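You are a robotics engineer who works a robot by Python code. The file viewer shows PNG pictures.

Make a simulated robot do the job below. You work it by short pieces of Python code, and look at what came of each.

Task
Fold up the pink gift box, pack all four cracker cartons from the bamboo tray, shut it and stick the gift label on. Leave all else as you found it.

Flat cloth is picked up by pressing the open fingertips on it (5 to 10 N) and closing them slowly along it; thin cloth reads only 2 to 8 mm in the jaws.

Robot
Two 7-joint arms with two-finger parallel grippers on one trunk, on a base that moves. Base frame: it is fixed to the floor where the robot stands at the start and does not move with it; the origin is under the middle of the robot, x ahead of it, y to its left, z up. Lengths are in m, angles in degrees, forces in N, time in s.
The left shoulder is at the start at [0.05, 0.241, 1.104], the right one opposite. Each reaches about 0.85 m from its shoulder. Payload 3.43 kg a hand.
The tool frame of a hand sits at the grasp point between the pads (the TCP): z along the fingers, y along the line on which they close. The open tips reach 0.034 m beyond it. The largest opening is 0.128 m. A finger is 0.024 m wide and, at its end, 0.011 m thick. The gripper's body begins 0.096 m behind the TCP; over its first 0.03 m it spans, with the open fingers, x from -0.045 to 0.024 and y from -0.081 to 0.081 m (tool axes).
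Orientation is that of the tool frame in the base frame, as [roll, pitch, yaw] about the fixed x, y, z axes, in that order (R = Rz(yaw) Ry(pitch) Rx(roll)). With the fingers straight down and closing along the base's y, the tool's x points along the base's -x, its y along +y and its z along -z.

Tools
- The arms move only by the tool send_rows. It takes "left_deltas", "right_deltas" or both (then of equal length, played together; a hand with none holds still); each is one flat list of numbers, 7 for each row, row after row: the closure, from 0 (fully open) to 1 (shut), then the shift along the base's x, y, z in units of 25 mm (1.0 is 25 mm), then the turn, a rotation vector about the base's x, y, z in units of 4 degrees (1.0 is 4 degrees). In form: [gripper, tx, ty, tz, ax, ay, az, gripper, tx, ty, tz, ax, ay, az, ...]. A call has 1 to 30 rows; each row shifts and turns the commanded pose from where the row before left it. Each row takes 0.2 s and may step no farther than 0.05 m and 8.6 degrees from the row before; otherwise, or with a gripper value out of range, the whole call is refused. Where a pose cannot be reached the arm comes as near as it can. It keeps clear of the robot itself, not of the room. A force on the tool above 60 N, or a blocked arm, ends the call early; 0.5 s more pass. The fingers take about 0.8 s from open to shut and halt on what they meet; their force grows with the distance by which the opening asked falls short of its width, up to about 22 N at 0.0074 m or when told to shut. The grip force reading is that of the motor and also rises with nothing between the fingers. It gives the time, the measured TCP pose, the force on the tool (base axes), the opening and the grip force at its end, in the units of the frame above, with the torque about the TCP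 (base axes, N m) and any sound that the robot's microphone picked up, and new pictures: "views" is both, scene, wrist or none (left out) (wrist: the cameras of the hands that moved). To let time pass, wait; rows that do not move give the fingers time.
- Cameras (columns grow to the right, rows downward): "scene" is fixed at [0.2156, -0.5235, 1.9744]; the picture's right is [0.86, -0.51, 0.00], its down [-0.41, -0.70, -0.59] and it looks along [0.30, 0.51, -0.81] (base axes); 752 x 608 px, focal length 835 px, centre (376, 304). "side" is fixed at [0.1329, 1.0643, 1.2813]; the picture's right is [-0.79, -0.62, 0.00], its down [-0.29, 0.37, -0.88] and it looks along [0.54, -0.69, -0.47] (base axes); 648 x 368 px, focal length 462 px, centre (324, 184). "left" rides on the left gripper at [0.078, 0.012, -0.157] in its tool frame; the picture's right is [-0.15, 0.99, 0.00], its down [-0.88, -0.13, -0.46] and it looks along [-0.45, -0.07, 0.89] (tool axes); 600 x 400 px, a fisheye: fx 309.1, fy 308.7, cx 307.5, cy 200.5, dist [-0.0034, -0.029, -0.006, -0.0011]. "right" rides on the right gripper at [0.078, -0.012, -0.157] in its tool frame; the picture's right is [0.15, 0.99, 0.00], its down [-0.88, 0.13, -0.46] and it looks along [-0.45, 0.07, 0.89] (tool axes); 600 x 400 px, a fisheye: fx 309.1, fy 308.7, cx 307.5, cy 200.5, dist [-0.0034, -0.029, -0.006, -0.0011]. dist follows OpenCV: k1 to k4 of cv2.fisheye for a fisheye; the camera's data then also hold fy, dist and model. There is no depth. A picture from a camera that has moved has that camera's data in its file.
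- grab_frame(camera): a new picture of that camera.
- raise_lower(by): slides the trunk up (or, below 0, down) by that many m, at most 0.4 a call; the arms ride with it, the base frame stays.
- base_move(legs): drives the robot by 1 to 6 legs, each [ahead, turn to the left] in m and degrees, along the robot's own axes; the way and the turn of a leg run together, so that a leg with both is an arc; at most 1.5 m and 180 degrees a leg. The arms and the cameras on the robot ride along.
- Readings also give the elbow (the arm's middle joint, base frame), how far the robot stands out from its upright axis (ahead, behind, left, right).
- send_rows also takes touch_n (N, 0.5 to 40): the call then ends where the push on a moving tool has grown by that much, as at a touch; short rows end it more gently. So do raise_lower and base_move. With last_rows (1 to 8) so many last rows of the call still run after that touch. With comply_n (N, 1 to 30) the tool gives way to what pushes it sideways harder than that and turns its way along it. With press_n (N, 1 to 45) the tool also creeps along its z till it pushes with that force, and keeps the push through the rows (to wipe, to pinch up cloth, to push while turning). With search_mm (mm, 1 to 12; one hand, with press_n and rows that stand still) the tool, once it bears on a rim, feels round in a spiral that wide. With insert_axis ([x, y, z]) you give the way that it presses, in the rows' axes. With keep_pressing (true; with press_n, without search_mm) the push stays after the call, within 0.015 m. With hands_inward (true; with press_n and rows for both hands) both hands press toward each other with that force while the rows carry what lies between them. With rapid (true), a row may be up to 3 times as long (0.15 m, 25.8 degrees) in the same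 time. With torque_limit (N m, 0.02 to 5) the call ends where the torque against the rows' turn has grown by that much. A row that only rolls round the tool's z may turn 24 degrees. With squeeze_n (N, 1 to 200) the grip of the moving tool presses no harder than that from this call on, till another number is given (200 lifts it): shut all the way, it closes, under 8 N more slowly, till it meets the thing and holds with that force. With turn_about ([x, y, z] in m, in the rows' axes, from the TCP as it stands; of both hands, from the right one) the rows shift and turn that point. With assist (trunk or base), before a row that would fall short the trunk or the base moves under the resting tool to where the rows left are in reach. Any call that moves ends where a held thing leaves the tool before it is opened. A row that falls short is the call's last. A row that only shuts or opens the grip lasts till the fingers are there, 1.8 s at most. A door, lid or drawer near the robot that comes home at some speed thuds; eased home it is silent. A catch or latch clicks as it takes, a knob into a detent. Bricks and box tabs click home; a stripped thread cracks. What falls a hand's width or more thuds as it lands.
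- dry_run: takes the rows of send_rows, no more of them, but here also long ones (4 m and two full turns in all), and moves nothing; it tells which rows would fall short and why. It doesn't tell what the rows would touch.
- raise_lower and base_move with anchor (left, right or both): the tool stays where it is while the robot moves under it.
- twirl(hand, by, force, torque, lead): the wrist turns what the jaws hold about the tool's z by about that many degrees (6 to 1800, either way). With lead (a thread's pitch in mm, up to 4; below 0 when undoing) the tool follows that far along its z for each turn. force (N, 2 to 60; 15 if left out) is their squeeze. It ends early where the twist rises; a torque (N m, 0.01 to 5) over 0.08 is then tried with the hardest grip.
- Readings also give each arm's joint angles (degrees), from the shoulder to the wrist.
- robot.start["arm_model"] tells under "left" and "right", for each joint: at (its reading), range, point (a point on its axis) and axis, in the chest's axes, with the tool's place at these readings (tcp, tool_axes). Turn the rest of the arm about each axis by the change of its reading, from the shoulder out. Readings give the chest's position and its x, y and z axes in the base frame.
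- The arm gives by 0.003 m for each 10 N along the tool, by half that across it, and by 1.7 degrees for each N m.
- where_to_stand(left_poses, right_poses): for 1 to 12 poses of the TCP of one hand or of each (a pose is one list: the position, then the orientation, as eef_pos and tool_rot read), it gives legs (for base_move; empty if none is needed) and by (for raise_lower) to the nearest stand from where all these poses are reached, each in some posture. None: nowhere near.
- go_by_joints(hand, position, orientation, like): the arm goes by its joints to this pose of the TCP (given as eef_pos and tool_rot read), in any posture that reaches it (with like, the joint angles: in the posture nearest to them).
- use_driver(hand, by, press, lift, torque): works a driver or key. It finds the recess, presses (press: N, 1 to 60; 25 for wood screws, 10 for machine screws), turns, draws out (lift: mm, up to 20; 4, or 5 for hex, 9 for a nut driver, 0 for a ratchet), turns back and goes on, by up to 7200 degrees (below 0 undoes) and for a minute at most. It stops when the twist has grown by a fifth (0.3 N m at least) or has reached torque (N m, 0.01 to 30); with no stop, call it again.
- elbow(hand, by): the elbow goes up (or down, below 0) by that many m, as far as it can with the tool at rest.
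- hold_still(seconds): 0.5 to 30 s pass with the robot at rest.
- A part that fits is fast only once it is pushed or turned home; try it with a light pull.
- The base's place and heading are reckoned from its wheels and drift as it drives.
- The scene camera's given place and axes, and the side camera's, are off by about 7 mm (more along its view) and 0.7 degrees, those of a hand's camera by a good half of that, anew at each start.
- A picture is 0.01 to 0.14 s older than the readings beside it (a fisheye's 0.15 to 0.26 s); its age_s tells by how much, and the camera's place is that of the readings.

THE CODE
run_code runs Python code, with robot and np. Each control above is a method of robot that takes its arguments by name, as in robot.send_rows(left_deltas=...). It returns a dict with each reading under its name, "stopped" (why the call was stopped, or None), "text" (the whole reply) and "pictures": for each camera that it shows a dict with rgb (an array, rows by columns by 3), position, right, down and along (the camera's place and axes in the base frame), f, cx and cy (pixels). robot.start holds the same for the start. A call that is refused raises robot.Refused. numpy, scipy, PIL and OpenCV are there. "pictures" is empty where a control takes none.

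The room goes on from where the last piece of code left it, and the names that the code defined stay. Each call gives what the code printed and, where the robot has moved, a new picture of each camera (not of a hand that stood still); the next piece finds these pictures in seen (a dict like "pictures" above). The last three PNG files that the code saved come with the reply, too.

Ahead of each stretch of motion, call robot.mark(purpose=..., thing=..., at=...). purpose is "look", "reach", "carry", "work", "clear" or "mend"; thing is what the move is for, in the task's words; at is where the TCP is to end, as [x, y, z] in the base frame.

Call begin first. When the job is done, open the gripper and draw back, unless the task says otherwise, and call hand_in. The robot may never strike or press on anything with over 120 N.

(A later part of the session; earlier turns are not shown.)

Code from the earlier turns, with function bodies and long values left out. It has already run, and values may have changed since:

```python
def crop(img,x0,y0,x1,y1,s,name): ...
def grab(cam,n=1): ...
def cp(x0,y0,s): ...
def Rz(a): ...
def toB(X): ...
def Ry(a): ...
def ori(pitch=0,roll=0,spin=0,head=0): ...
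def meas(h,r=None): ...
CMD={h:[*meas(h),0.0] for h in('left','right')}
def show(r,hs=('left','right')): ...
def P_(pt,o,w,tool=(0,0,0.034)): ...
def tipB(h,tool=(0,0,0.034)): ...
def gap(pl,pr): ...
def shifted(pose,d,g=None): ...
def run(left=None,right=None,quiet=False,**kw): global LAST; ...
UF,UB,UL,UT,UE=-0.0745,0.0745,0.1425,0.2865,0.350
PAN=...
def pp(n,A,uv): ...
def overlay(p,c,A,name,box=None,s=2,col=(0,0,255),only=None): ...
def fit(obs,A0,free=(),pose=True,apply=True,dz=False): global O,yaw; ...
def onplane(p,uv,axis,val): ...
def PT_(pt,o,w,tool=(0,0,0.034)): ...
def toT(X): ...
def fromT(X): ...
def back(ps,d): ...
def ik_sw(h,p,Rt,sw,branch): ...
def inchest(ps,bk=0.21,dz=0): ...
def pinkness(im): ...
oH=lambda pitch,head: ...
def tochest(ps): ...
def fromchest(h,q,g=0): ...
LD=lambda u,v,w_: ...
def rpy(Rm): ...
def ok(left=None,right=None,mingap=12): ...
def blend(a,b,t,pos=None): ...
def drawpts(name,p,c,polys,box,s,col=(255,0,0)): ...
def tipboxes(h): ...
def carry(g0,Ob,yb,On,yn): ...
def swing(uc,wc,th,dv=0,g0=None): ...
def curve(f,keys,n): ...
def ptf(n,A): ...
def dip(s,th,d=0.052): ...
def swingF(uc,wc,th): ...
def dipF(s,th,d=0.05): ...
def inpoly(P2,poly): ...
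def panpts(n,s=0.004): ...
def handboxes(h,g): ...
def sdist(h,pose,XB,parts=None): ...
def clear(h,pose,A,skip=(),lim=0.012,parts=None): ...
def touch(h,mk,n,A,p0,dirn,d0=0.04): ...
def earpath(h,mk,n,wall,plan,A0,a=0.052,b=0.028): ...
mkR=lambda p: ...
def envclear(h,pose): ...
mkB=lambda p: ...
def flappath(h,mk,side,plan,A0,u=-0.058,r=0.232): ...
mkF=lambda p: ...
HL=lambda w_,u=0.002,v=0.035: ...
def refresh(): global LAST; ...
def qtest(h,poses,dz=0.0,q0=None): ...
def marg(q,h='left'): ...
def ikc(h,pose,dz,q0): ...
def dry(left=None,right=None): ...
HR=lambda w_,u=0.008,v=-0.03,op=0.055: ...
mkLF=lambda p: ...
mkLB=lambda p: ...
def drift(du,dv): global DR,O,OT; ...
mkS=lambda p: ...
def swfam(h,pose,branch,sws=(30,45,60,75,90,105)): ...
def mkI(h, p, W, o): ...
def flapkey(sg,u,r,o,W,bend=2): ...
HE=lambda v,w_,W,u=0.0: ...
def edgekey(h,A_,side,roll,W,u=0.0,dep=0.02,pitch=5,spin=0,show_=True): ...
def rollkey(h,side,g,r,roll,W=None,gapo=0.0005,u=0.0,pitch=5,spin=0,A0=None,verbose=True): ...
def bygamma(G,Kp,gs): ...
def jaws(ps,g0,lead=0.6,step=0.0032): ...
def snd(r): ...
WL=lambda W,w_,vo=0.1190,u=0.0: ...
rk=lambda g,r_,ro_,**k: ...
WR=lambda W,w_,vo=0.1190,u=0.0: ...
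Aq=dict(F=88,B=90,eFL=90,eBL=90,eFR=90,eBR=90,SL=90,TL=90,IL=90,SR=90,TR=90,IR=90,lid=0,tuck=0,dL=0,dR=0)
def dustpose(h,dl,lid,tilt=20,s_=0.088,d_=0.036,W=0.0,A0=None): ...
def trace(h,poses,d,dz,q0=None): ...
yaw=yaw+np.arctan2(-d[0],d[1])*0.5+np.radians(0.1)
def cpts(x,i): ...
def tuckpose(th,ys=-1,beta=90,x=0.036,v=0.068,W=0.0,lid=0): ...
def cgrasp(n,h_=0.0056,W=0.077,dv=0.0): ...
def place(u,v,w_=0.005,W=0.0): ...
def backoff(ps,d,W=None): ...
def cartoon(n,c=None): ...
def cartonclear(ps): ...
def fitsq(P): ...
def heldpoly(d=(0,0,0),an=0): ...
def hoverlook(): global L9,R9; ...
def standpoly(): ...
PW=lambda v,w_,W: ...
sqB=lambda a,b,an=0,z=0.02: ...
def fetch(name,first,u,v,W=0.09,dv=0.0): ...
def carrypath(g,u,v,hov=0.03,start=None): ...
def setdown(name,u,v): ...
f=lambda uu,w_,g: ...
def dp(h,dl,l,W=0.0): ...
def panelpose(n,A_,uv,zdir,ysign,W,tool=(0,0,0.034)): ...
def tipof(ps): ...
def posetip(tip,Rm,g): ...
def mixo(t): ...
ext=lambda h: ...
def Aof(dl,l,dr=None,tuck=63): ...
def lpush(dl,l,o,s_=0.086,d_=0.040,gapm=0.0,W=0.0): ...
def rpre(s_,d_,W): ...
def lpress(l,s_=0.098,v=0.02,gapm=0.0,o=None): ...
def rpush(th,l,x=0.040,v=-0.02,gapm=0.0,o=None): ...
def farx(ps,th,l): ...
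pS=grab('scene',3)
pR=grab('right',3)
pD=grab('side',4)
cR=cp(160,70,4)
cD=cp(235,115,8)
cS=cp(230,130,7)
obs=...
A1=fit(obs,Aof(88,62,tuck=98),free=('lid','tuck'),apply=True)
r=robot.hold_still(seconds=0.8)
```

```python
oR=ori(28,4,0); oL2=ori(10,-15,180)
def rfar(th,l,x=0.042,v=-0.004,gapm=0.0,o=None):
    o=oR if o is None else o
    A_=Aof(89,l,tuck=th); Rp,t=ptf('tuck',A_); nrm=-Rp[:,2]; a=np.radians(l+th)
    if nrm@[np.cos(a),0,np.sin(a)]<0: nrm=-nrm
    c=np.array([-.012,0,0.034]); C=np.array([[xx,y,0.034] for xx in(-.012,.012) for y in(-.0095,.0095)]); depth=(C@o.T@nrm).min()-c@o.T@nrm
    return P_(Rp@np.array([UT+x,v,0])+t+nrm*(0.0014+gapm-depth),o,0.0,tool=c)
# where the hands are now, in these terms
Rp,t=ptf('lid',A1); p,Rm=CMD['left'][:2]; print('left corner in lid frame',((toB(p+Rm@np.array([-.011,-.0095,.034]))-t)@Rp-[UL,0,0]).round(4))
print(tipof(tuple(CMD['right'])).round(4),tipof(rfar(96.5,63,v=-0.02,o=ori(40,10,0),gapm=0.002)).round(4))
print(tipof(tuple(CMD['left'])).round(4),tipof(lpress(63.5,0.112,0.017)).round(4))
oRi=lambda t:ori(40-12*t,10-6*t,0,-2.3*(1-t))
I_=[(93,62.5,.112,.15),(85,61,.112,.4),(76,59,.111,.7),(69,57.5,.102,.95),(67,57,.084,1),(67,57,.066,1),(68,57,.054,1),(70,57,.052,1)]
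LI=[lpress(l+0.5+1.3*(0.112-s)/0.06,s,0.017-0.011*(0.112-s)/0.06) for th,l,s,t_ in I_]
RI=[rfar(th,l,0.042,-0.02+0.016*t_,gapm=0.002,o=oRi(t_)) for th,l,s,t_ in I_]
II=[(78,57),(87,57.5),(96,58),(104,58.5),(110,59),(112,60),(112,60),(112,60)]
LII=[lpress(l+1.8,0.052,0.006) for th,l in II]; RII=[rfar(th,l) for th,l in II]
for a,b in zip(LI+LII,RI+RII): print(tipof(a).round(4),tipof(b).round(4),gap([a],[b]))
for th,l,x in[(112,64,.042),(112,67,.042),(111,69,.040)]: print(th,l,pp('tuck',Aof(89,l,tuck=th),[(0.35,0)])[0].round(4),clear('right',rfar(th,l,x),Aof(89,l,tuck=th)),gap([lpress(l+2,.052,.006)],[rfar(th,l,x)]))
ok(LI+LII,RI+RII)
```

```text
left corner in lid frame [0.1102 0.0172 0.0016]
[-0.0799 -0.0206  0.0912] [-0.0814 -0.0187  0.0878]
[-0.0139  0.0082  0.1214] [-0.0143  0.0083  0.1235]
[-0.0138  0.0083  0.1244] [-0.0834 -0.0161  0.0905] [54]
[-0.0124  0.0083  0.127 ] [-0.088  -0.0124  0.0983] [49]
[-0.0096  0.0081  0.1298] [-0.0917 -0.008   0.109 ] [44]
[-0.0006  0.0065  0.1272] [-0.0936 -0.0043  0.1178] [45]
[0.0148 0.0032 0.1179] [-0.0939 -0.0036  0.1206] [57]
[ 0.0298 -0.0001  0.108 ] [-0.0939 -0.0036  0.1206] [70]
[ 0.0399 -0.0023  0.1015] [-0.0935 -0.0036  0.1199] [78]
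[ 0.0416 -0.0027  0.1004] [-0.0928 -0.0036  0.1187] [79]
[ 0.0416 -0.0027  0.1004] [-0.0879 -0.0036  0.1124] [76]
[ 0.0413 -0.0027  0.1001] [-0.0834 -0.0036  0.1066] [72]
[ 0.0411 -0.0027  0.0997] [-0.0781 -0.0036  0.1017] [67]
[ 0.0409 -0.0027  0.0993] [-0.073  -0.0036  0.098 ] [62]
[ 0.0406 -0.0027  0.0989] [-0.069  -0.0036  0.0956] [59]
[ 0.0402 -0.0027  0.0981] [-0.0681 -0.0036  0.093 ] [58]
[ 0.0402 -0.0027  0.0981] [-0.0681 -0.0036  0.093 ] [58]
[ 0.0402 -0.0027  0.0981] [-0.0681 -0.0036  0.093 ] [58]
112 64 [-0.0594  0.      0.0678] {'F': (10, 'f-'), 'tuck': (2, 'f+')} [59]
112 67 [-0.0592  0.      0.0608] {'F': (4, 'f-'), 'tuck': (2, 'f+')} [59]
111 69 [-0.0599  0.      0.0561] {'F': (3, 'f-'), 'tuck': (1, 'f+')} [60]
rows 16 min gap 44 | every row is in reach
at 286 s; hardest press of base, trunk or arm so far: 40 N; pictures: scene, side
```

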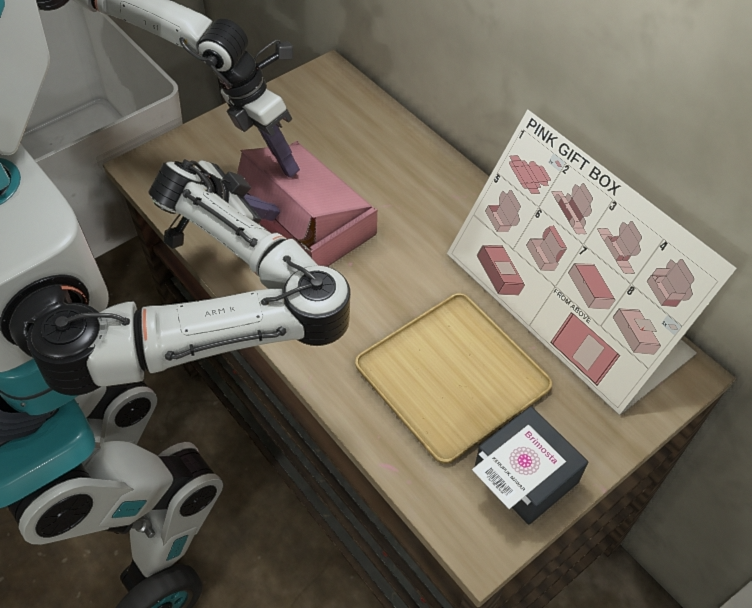

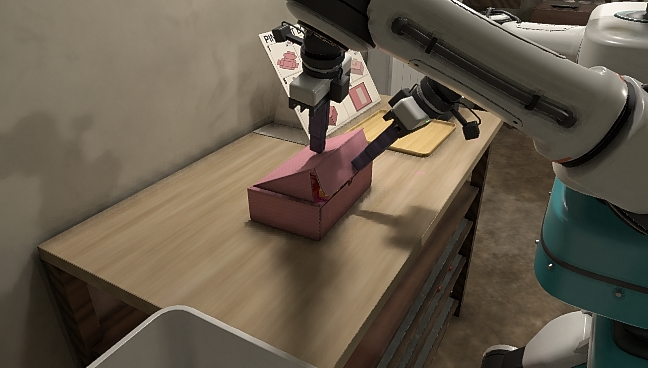

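```python
oNow=Rz(yaw).T@CMD['right'][1]
base=rfar(95,63,0.045,-0.02,o=oNow); R0=tuple(CMD['right']); L0=tuple(CMD['left'])
def rrel(th,l,x,v): 
    p=rfar(th,l,x,v,o=oNow); return (R0[0]+p[0]-base[0],R0[1],1.0)
Rr=[rrel(*s) for s in [(95,63,.0415,-.02),(97,62.5,.0395,-.0193),(101,62.2,.0385,-.0185),(105,62,.0375,-.0177),(109,62,.0365,-.017),(111,62,.036,-.0165)]]
Rr+=[Rr[-1]]*3
for p in Rr: print(tipof(p).round(4))
if ok(None,Rr):
    robot.mark(purpose='work',thing='pink gift box (push the tuck flap behind the front wall)',at=Rr[-1][0].round(4).tolist())
    r=run(None,Rr); print(snd(r),[(h,(np.array(r[h+'_mean force'])@Rz(yaw)).round(2)) for h in('left','right') if h+'_mean force' in r])
    A1=Aof(88,62,tuck=109)
    pS=grab('scene',3); pR=grab('right',3); pD=grab('side',4)
    overlay(pR,'right',A1,'a.png',box=(160,50,490,270),s=4,only=['lid','tuck','F'])
    overlay(pD,'side',A1,'b.png',box=(235,115,385,250),s=8,only=['lid','dL','tuck','SL','F'])
    overlay(pS,'scene',A1,'c.png',box=(230,130,390,275),s=7,only=['lid','tuck','SR','F'])
```

```text
[-0.0786 -0.0206  0.0945]
[-0.0763 -0.0199  0.097 ]
[-0.0732 -0.0191  0.0977]
[-0.0702 -0.0183  0.0983]
[-0.0676 -0.0176  0.0988]
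[-0.0663 -0.0171  0.099 ]
[-0.0663 -0.0171  0.099 ]
[-0.0663 -0.0171  0.099 ]
[-0.0663 -0.0171  0.099 ]
rows 9 min gap 34 | every row is in reach
t 287.6 stopped: None {}
  left box [-0.0199  0.0189  0.156 ] err mm [0.7 1.8 2.4] ang 0.4 F [3.2 0.4 3.2] T [ 0.05 -0.11  0.02] w 0.0 ff 15.9 q [118, 15, -116, 85, -65, 57, 63]
  right box [-0.091  -0.0207  0.1218] err mm [-2.7 -0.  -2.9] ang 0.8 F [-4.5 -1.1 -0.2] T [-0.02  0.08  0.03] w 0.0001 ff 17.4 q [87, 28, -88, 126, 48, -90, 102]
[] [('left', array([3.92, 0.65, 2.52])), ('right', array([-4.2 , -1.29, -0.23]))]
at 288 s; hardest press of base, trunk or arm so far: 40 N; pictures: scene, right, side, a.png, b.png, c.png
```

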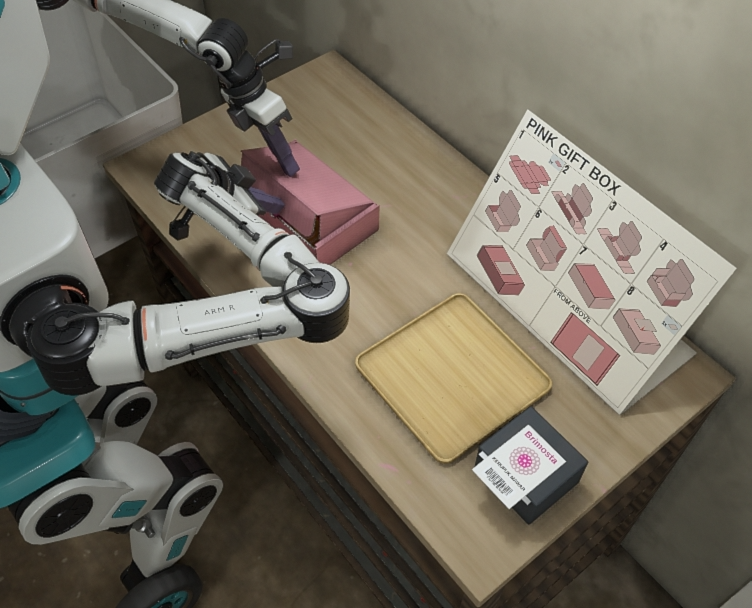

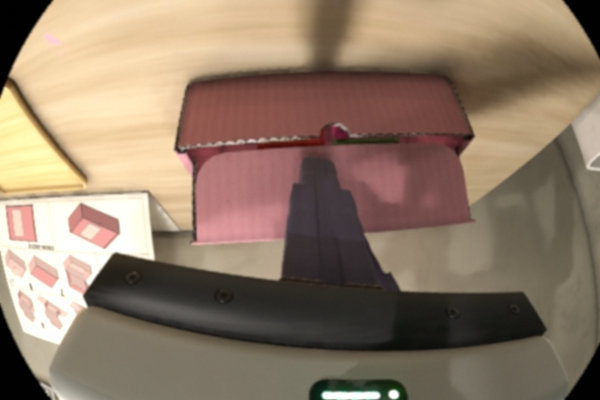

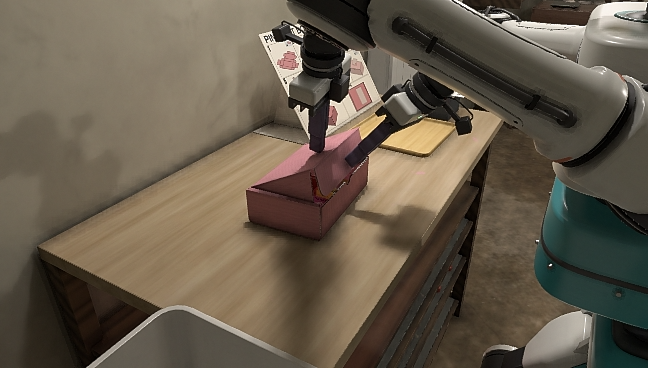

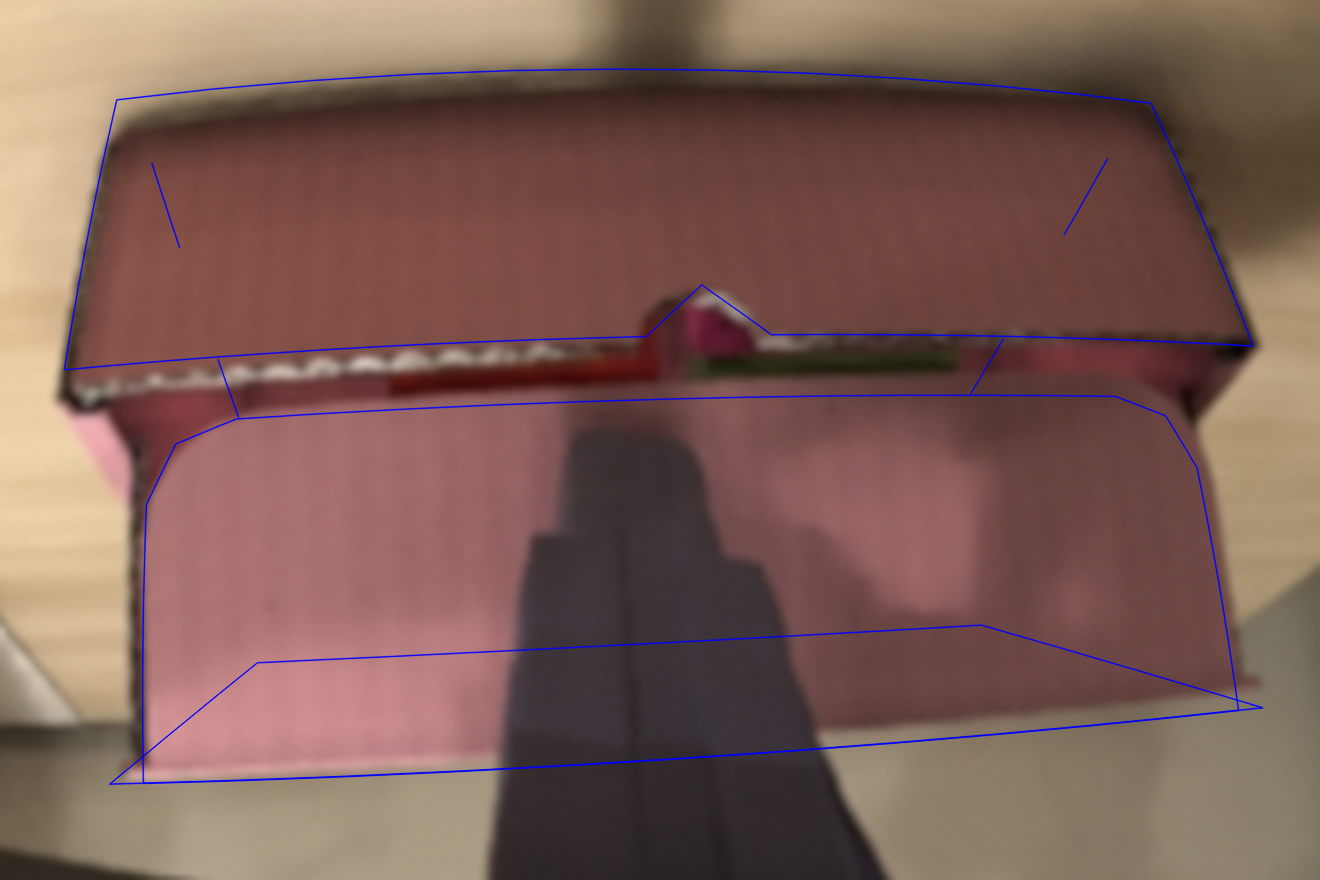

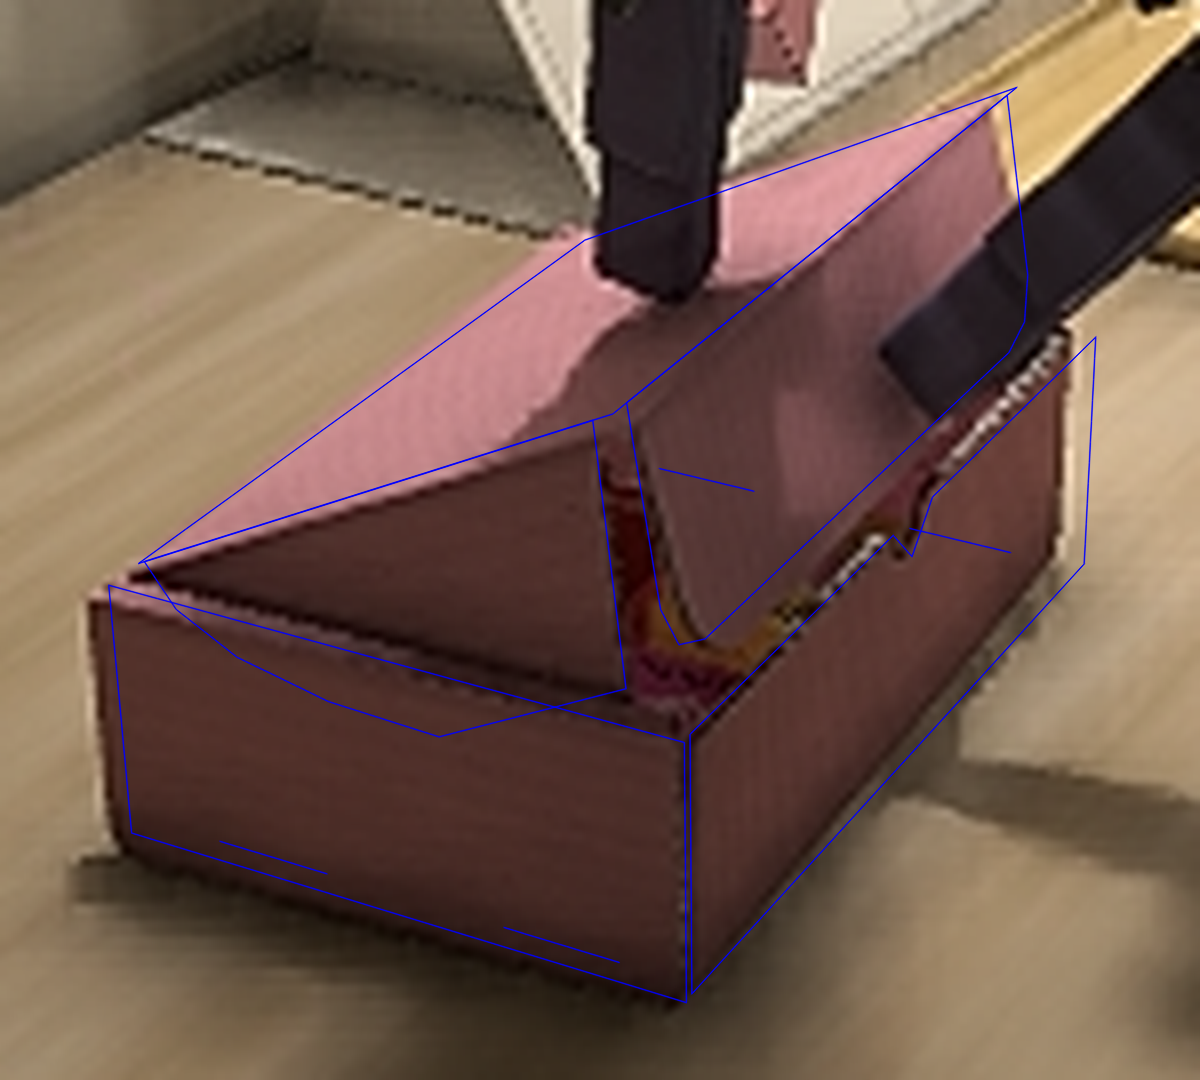

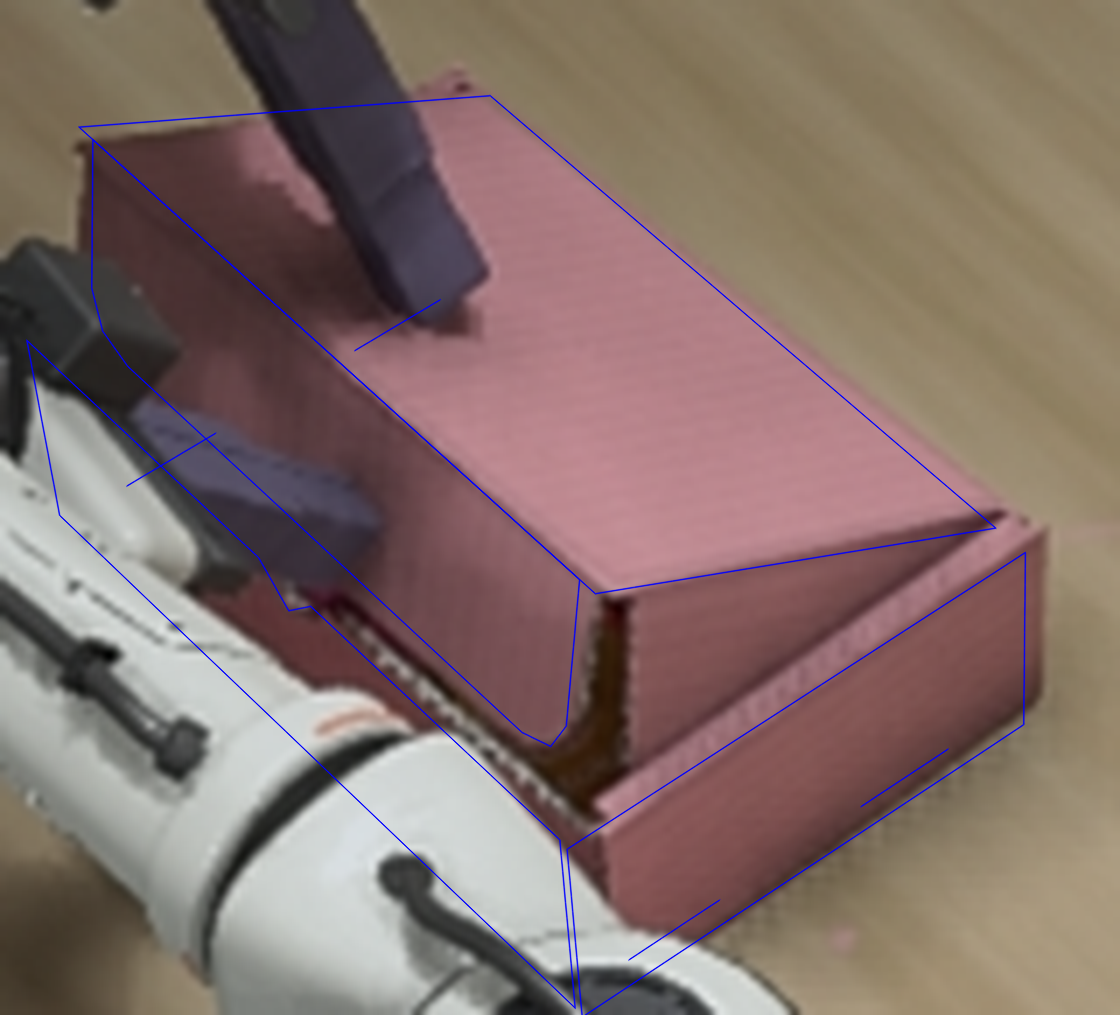

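```python
cR=cp(160,50,4); cD=cp(235,115,8); cS=cp(230,130,7)
obs=[(pR,'right','F',(-0.142,-0.1125),cR(80,393)),(pR,'right','F',(-0.142,0.1125),cR(1245,340)),(pR,'right','F',(-0.131,0),cR(700,295)),
     (pR,'right','lid',(0.2865,-0.105),cR(122,772)),(pR,'right','lid',(0.2865,0.105),cR(1262,683)),
     (pD,'side','SL',(-0.075,0.1835),cD(682,742)),(pD,'side','SL',(0.075,0.1835),cD(96,605)),(pD,'side','SL',(-0.075,0.116),cD(680,1000)),(pD,'side','SL',(0.075,0.116),cD(120,845)),
     (pD,'side','lid',(0.2865,0.105),cD(618,425)),(pD,'side','lid',(0.2865,-0.105),cD(990,100)),
     (pS,'scene','SR',(-0.075,-0.1835),cS(604,828)),(pS,'scene','SR',(0.075,-0.1835),cS(1042,532)),(pS,'scene','SR',(0.075,-0.116),cS(1040,698)),(pS,'scene','lid',(0.2865,-0.105),cS(617,600)),(pS,'scene','lid',(0.2865,0.105),cS(77,146)),
     (pR,'right','tuck',(0.346,-0.094),cR(170,445)),(pR,'right','tuck',(0.346,0.094),cR(1182,402)),(pS,'scene','tuck',(0.346,-0.094),cS(572,745)),(pD,'side','tuck',(0.346,0.094),cD(705,635))]
A1=fit(obs,Aof(88,62,tuck=103),free=('lid','tuck'),apply=True)
overlay(pR,'right',A1,'a.png',box=(160,50,490,270),s=4,only=['lid','tuck','F'])
crop(pD['rgb'],295,150,355,220,16,'b.png')
overlay(pD,'side',A1,'c.png',box=(295,150,355,220),s=16,only=['lid','dL','tuck','SL','F'])
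print('tuck tip',pp('tuck',A1,[(0.35,0)])[0].round(4))
for h in('left','right'):
    p,Rm=meas(h); ps=(p,Rm,1.0); print(h,tipB(h).round(4),clear(h,ps,A1,lim=0.02))
print(farx((*meas('right'),1),A1['tuck'],A1['lid']))
```

```text
shift mm [ 4.2  2.2 -0. ] turn 2.24 {'lid': 63.3, 'tuck': 103.4} res [[-1.3, 0.6], [1.3, 1.2], [-1.4, 0.9], [0.2, 1.5], [0.1, 2.0], [0.6, -0.2], [0.1, -1.3], [1.1, 0.1], [0.0, -0.2], [0.0, 0.3], [0.1, -0.9], [-1.1, 0.6], [-0.7, -1.1], [-0.7, -0.2], [0.1, -1.9], [-0.2, -1.3], [1.7, -1.3], [-2.5, -2.2], [-2.0, 0.4], [-0.5, 2.7]]
tuck tip [-0.0688  0.      0.0709]
left [-0.0168  0.0084  0.1239] {'lid': (1, 'f-')}
right [-0.074  -0.0168  0.096 ] {'tuck': (4, 'f+')}
0.03
at 288 s; hardest press of base, trunk or arm so far: 40 N; pictures: a.png, b.png, c.png
```

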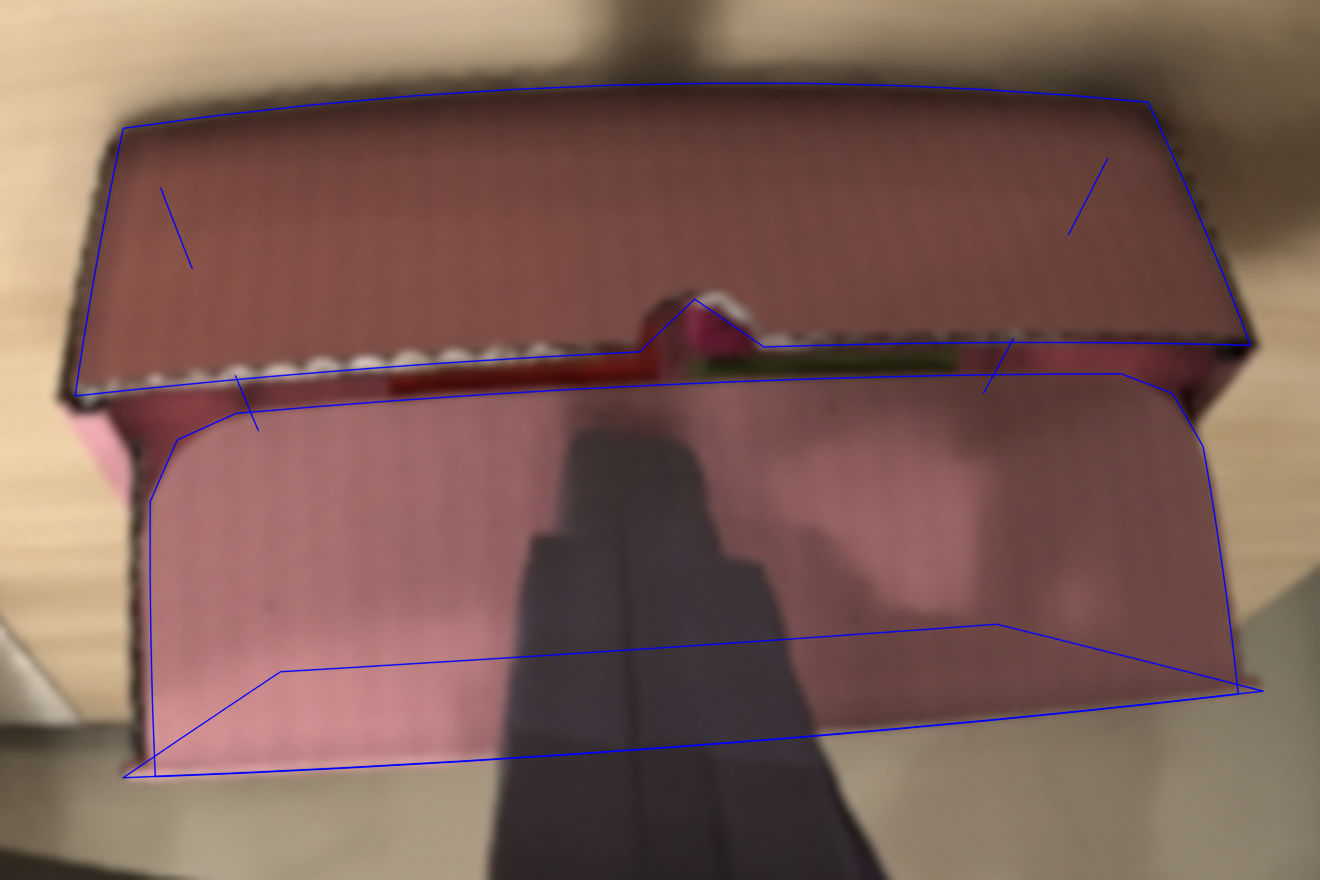

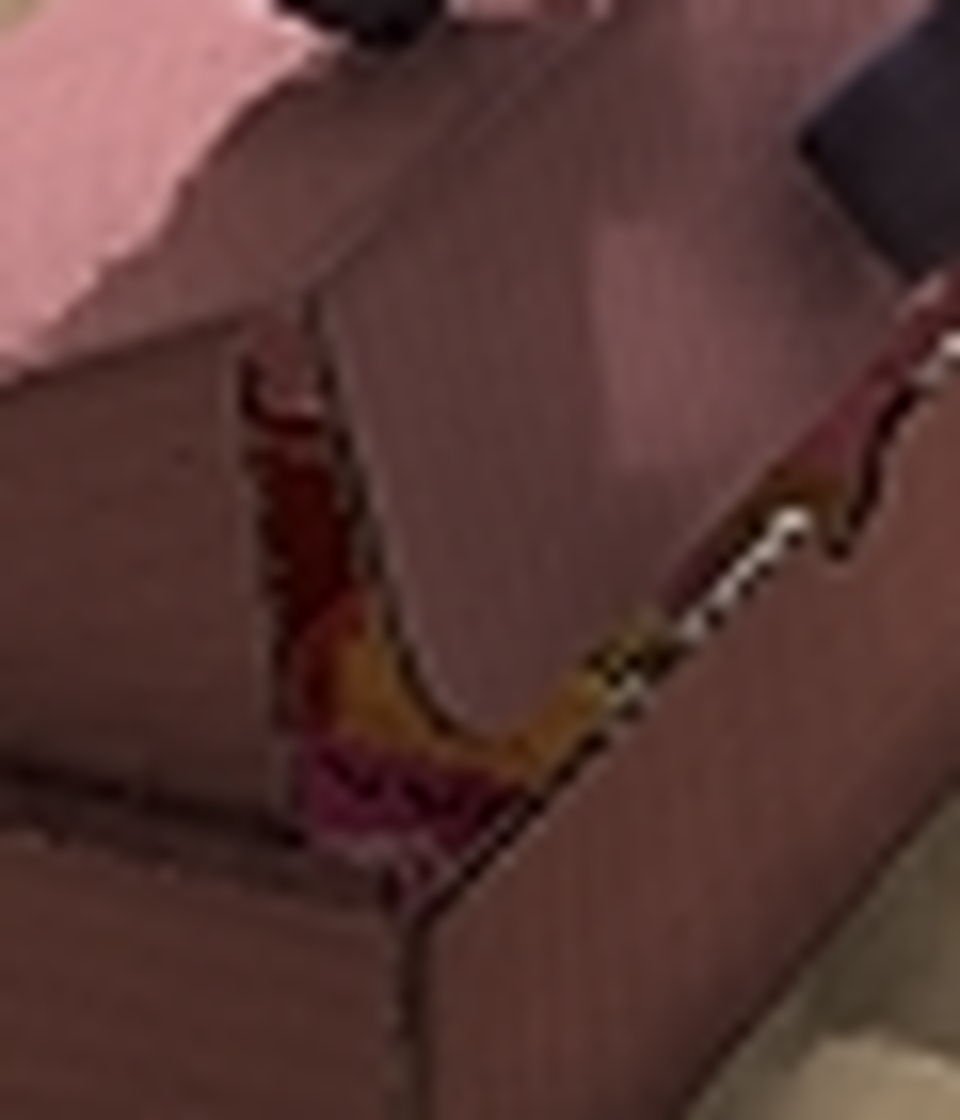

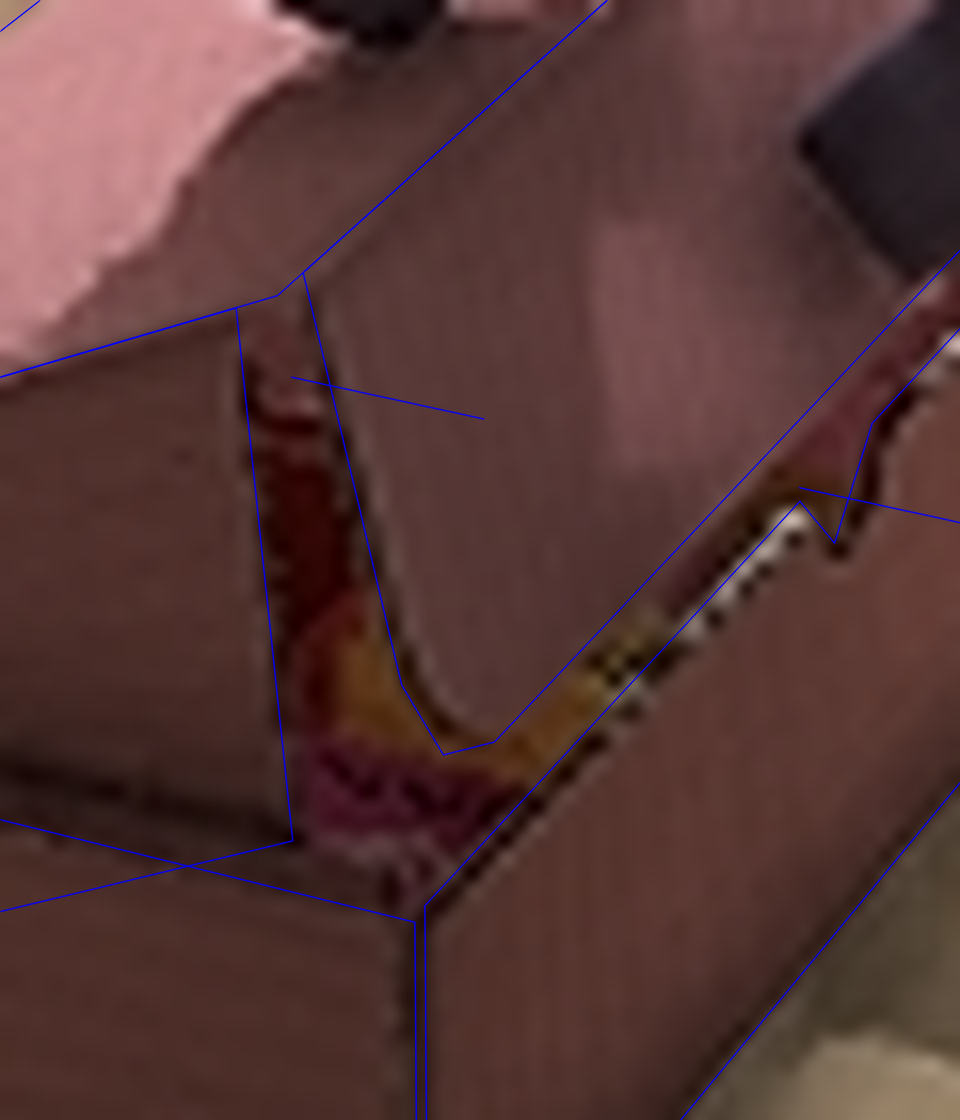

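```python
oNow=Rz(yaw).T@CMD['right'][1]; oLn=Rz(yaw).T@CMD['left'][1]
base=rfar(103.4,63.3,0.031,-0.017,o=oNow); R0=tuple(CMD['right']); L0=tuple(CMD['left']); baseL=lpress(63.3,0.113,0.017,o=oLn)
def lrel(l,s=0.113): return (L0[0]+lpress(l,s,0.017,o=oLn)[0]-baseL[0],L0[1],1.0)
seq=[(104.5,64.2,.0305),(105.5,66,.030),(105.5,68,.029),(104,70,.0275),(101,71.5,.026)]
Rr=[rrel(th,l,x,-.017) for th,l,x in seq]; Ll=[lrel(l+0.4) for th,l,x in seq]
for a,b,(th,l,x) in zip(Ll,Rr,seq): print(tipof(a).round(4),tipof(b).round(4),clear('right',shifted(b,(-.0025,0,-.003)),Aof(89,l,tuck=th),skip=('tuck',)))
Rr+=[Rr[-1]]*2; Ll+=[Ll[-1]]*2
if ok(Ll,Rr):
    robot.mark(purpose='work',thing='pink gift box (slide the tuck flap in)',at=Ll[-1][0].round(4).tolist())
    r=run(Ll,Rr); print(snd(r),[(h,(np.array(r[h+'_mean force'])@Rz(yaw)).round(2)) for h in('left','right') if h+'_mean force' in r])
    A1=Aof(88,71.5,tuck=101)
    pS=grab('scene',3); pR=grab('right',3); pD=grab('side',4)
    crop(pR['rgb'],160,60,490,270,4,'a.png')
    overlay(pD,'side',A1,'b.png',box=(235,115,385,250),s=8,only=['lid','tuck','SL','F'])
```

```text
[-0.019   0.0067  0.1191] [-0.0711 -0.0165  0.0972] {}
[-0.0205  0.0067  0.1159] [-0.0716 -0.0165  0.0933] {}
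[-0.0221  0.0067  0.1123] [-0.0725 -0.0165  0.0894] {}
[-0.0235  0.0067  0.1086] [-0.0739 -0.0165  0.0862] {'F': (11, 'f-')}
[-0.0245  0.0067  0.1058] [-0.0756 -0.0165  0.0843] {'F': (10, 'f-')}
rows 7 min gap 31 | every row is in reach
t 289.1 stopped: None {}
  left box [-0.0289  0.0166  0.1397] err mm [1.9 0.8 1.7] ang 0.5 F [3.4 0.7 3.3] T [ 0.03 -0.17  0.01] w 0.0 ff 15.4 q [117, 16, -117, 88, -67, 55, 65]
  right box [-0.1002 -0.017   0.1066] err mm [-2.4  2.2 -3.4] ang 0.8 F [-3.6 -0.9 -0.7] T [-0.01  0.09  0.  ] w 0.0001 ff 17.4 q [86, 28, -90, 126, 45, -89, 103]
[] [('left', array([3.74, 0.04, 4.68])), ('right', array([-3.56,  0.12, -1.83]))]
at 289 s; hardest press of base, trunk or arm so far: 40 N; pictures: scene, right, left, side, a.png, b.png
```

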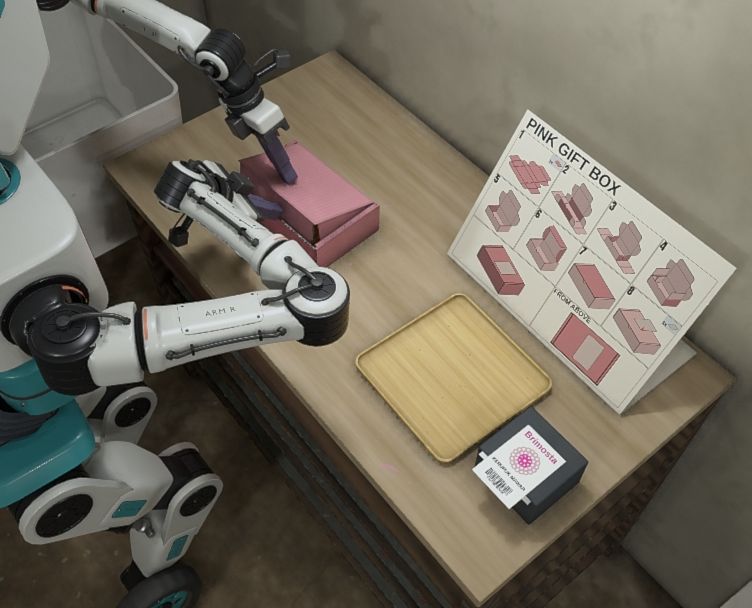

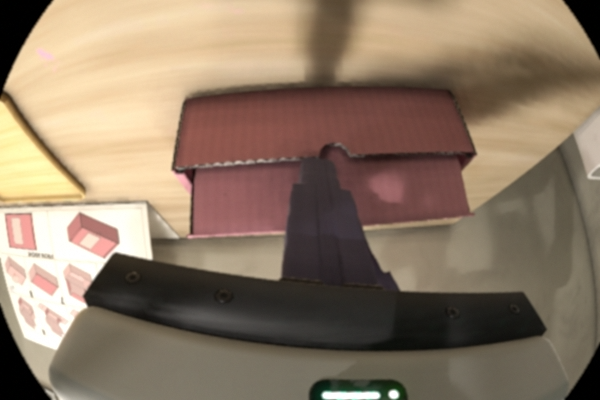

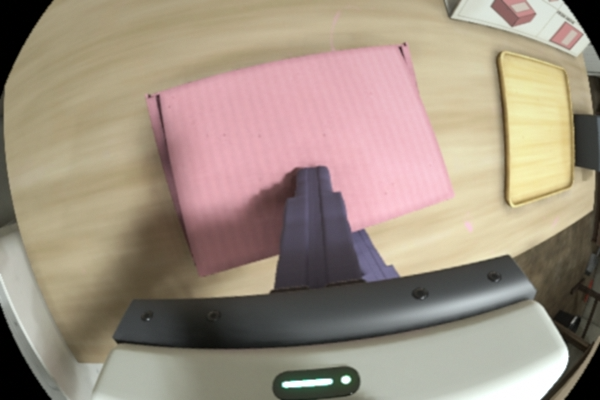

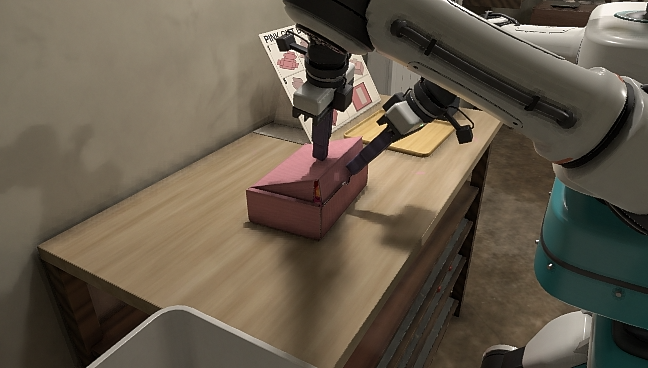

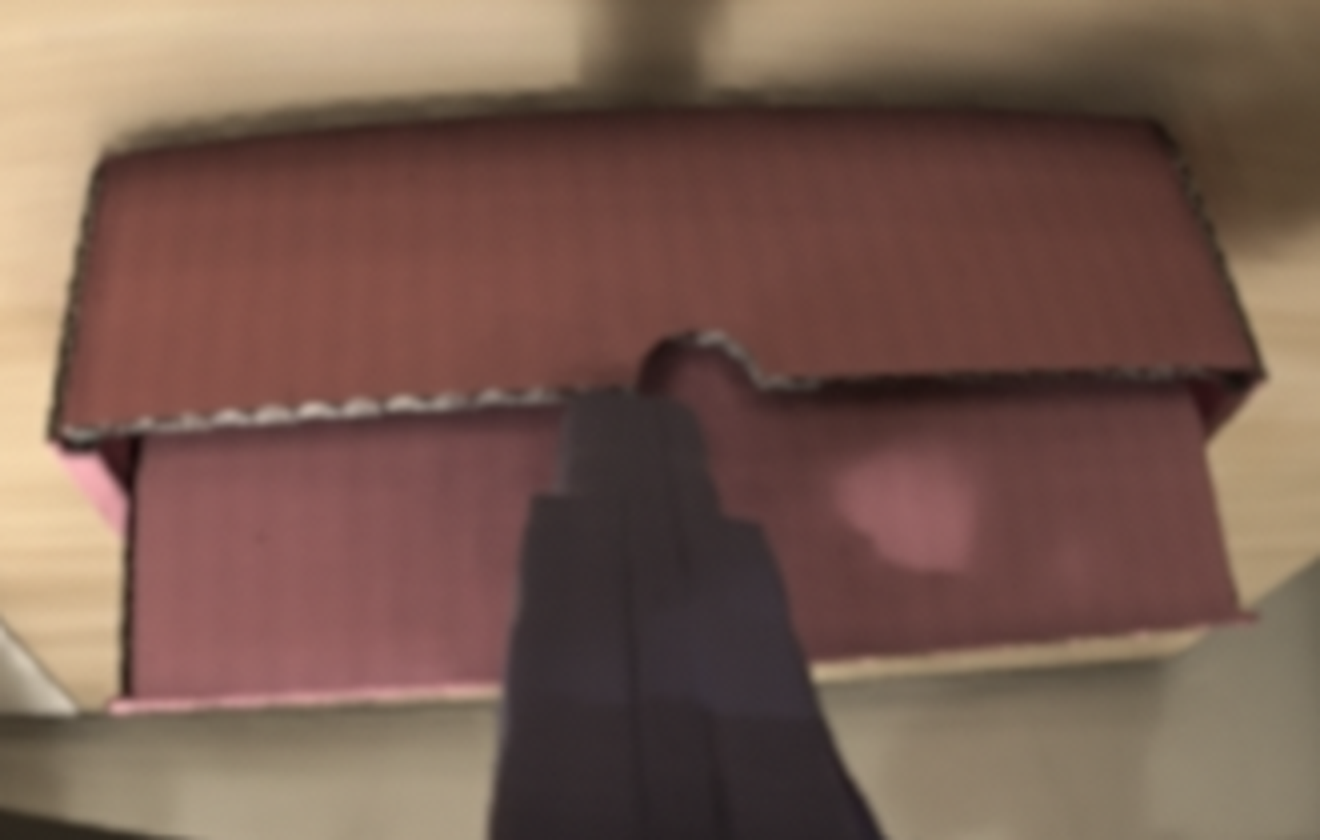

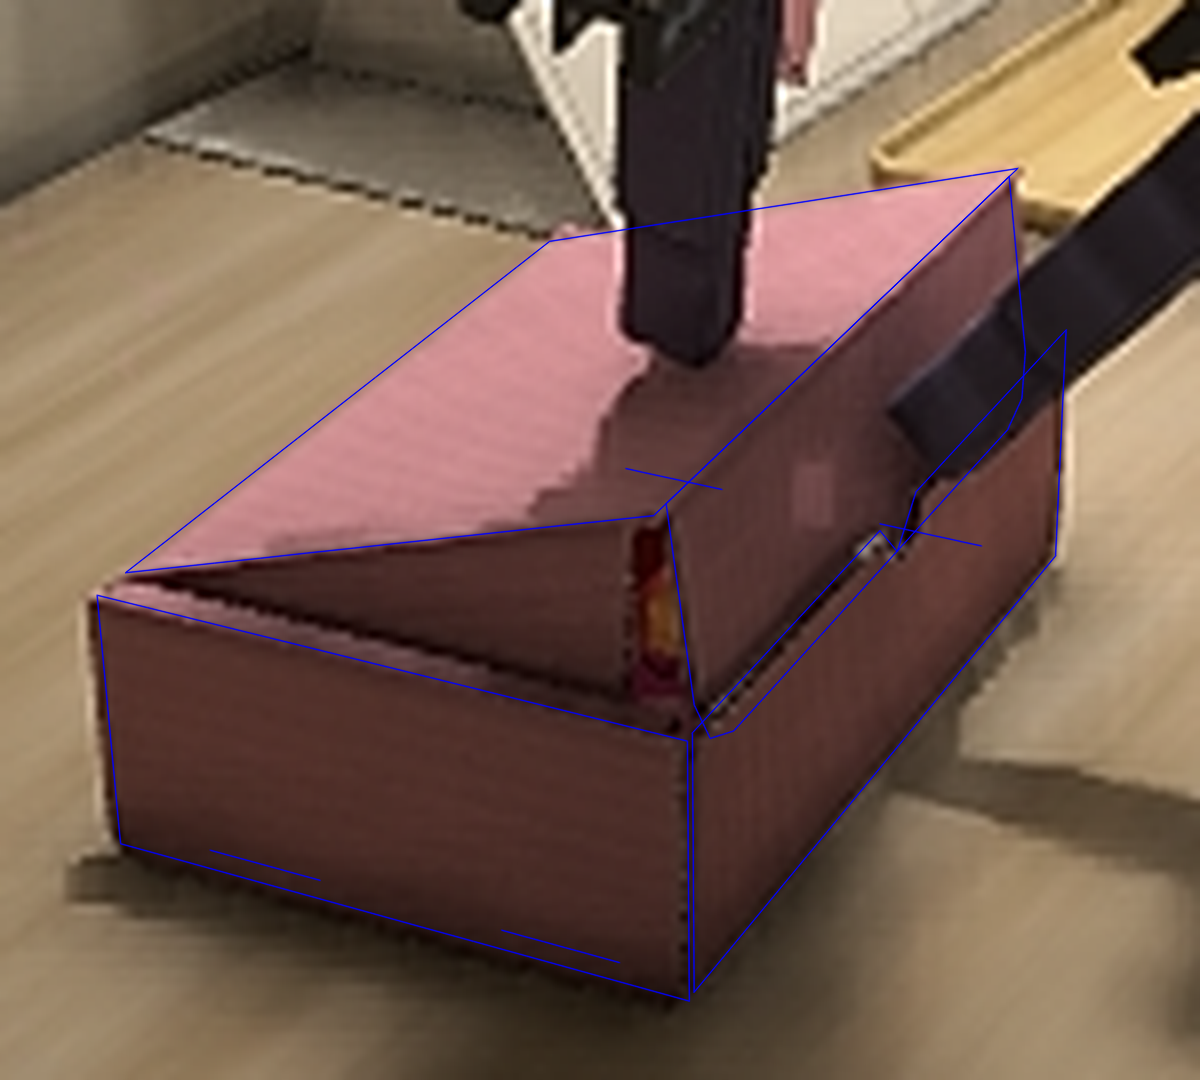

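```python
pS=grab('scene',8); pD=grab('side',6)
crop(pS['rgb'],455,395,600,535,8,'a.png')
crop(pS['rgb'],530,270,700,400,7,'b.png')
crop(pD['rgb'],395,70,480,135,12,'c.png')
```

```text
at 289 s; hardest press of base, trunk or arm so far: 40 N; pictures: a.png, b.png, c.png
```

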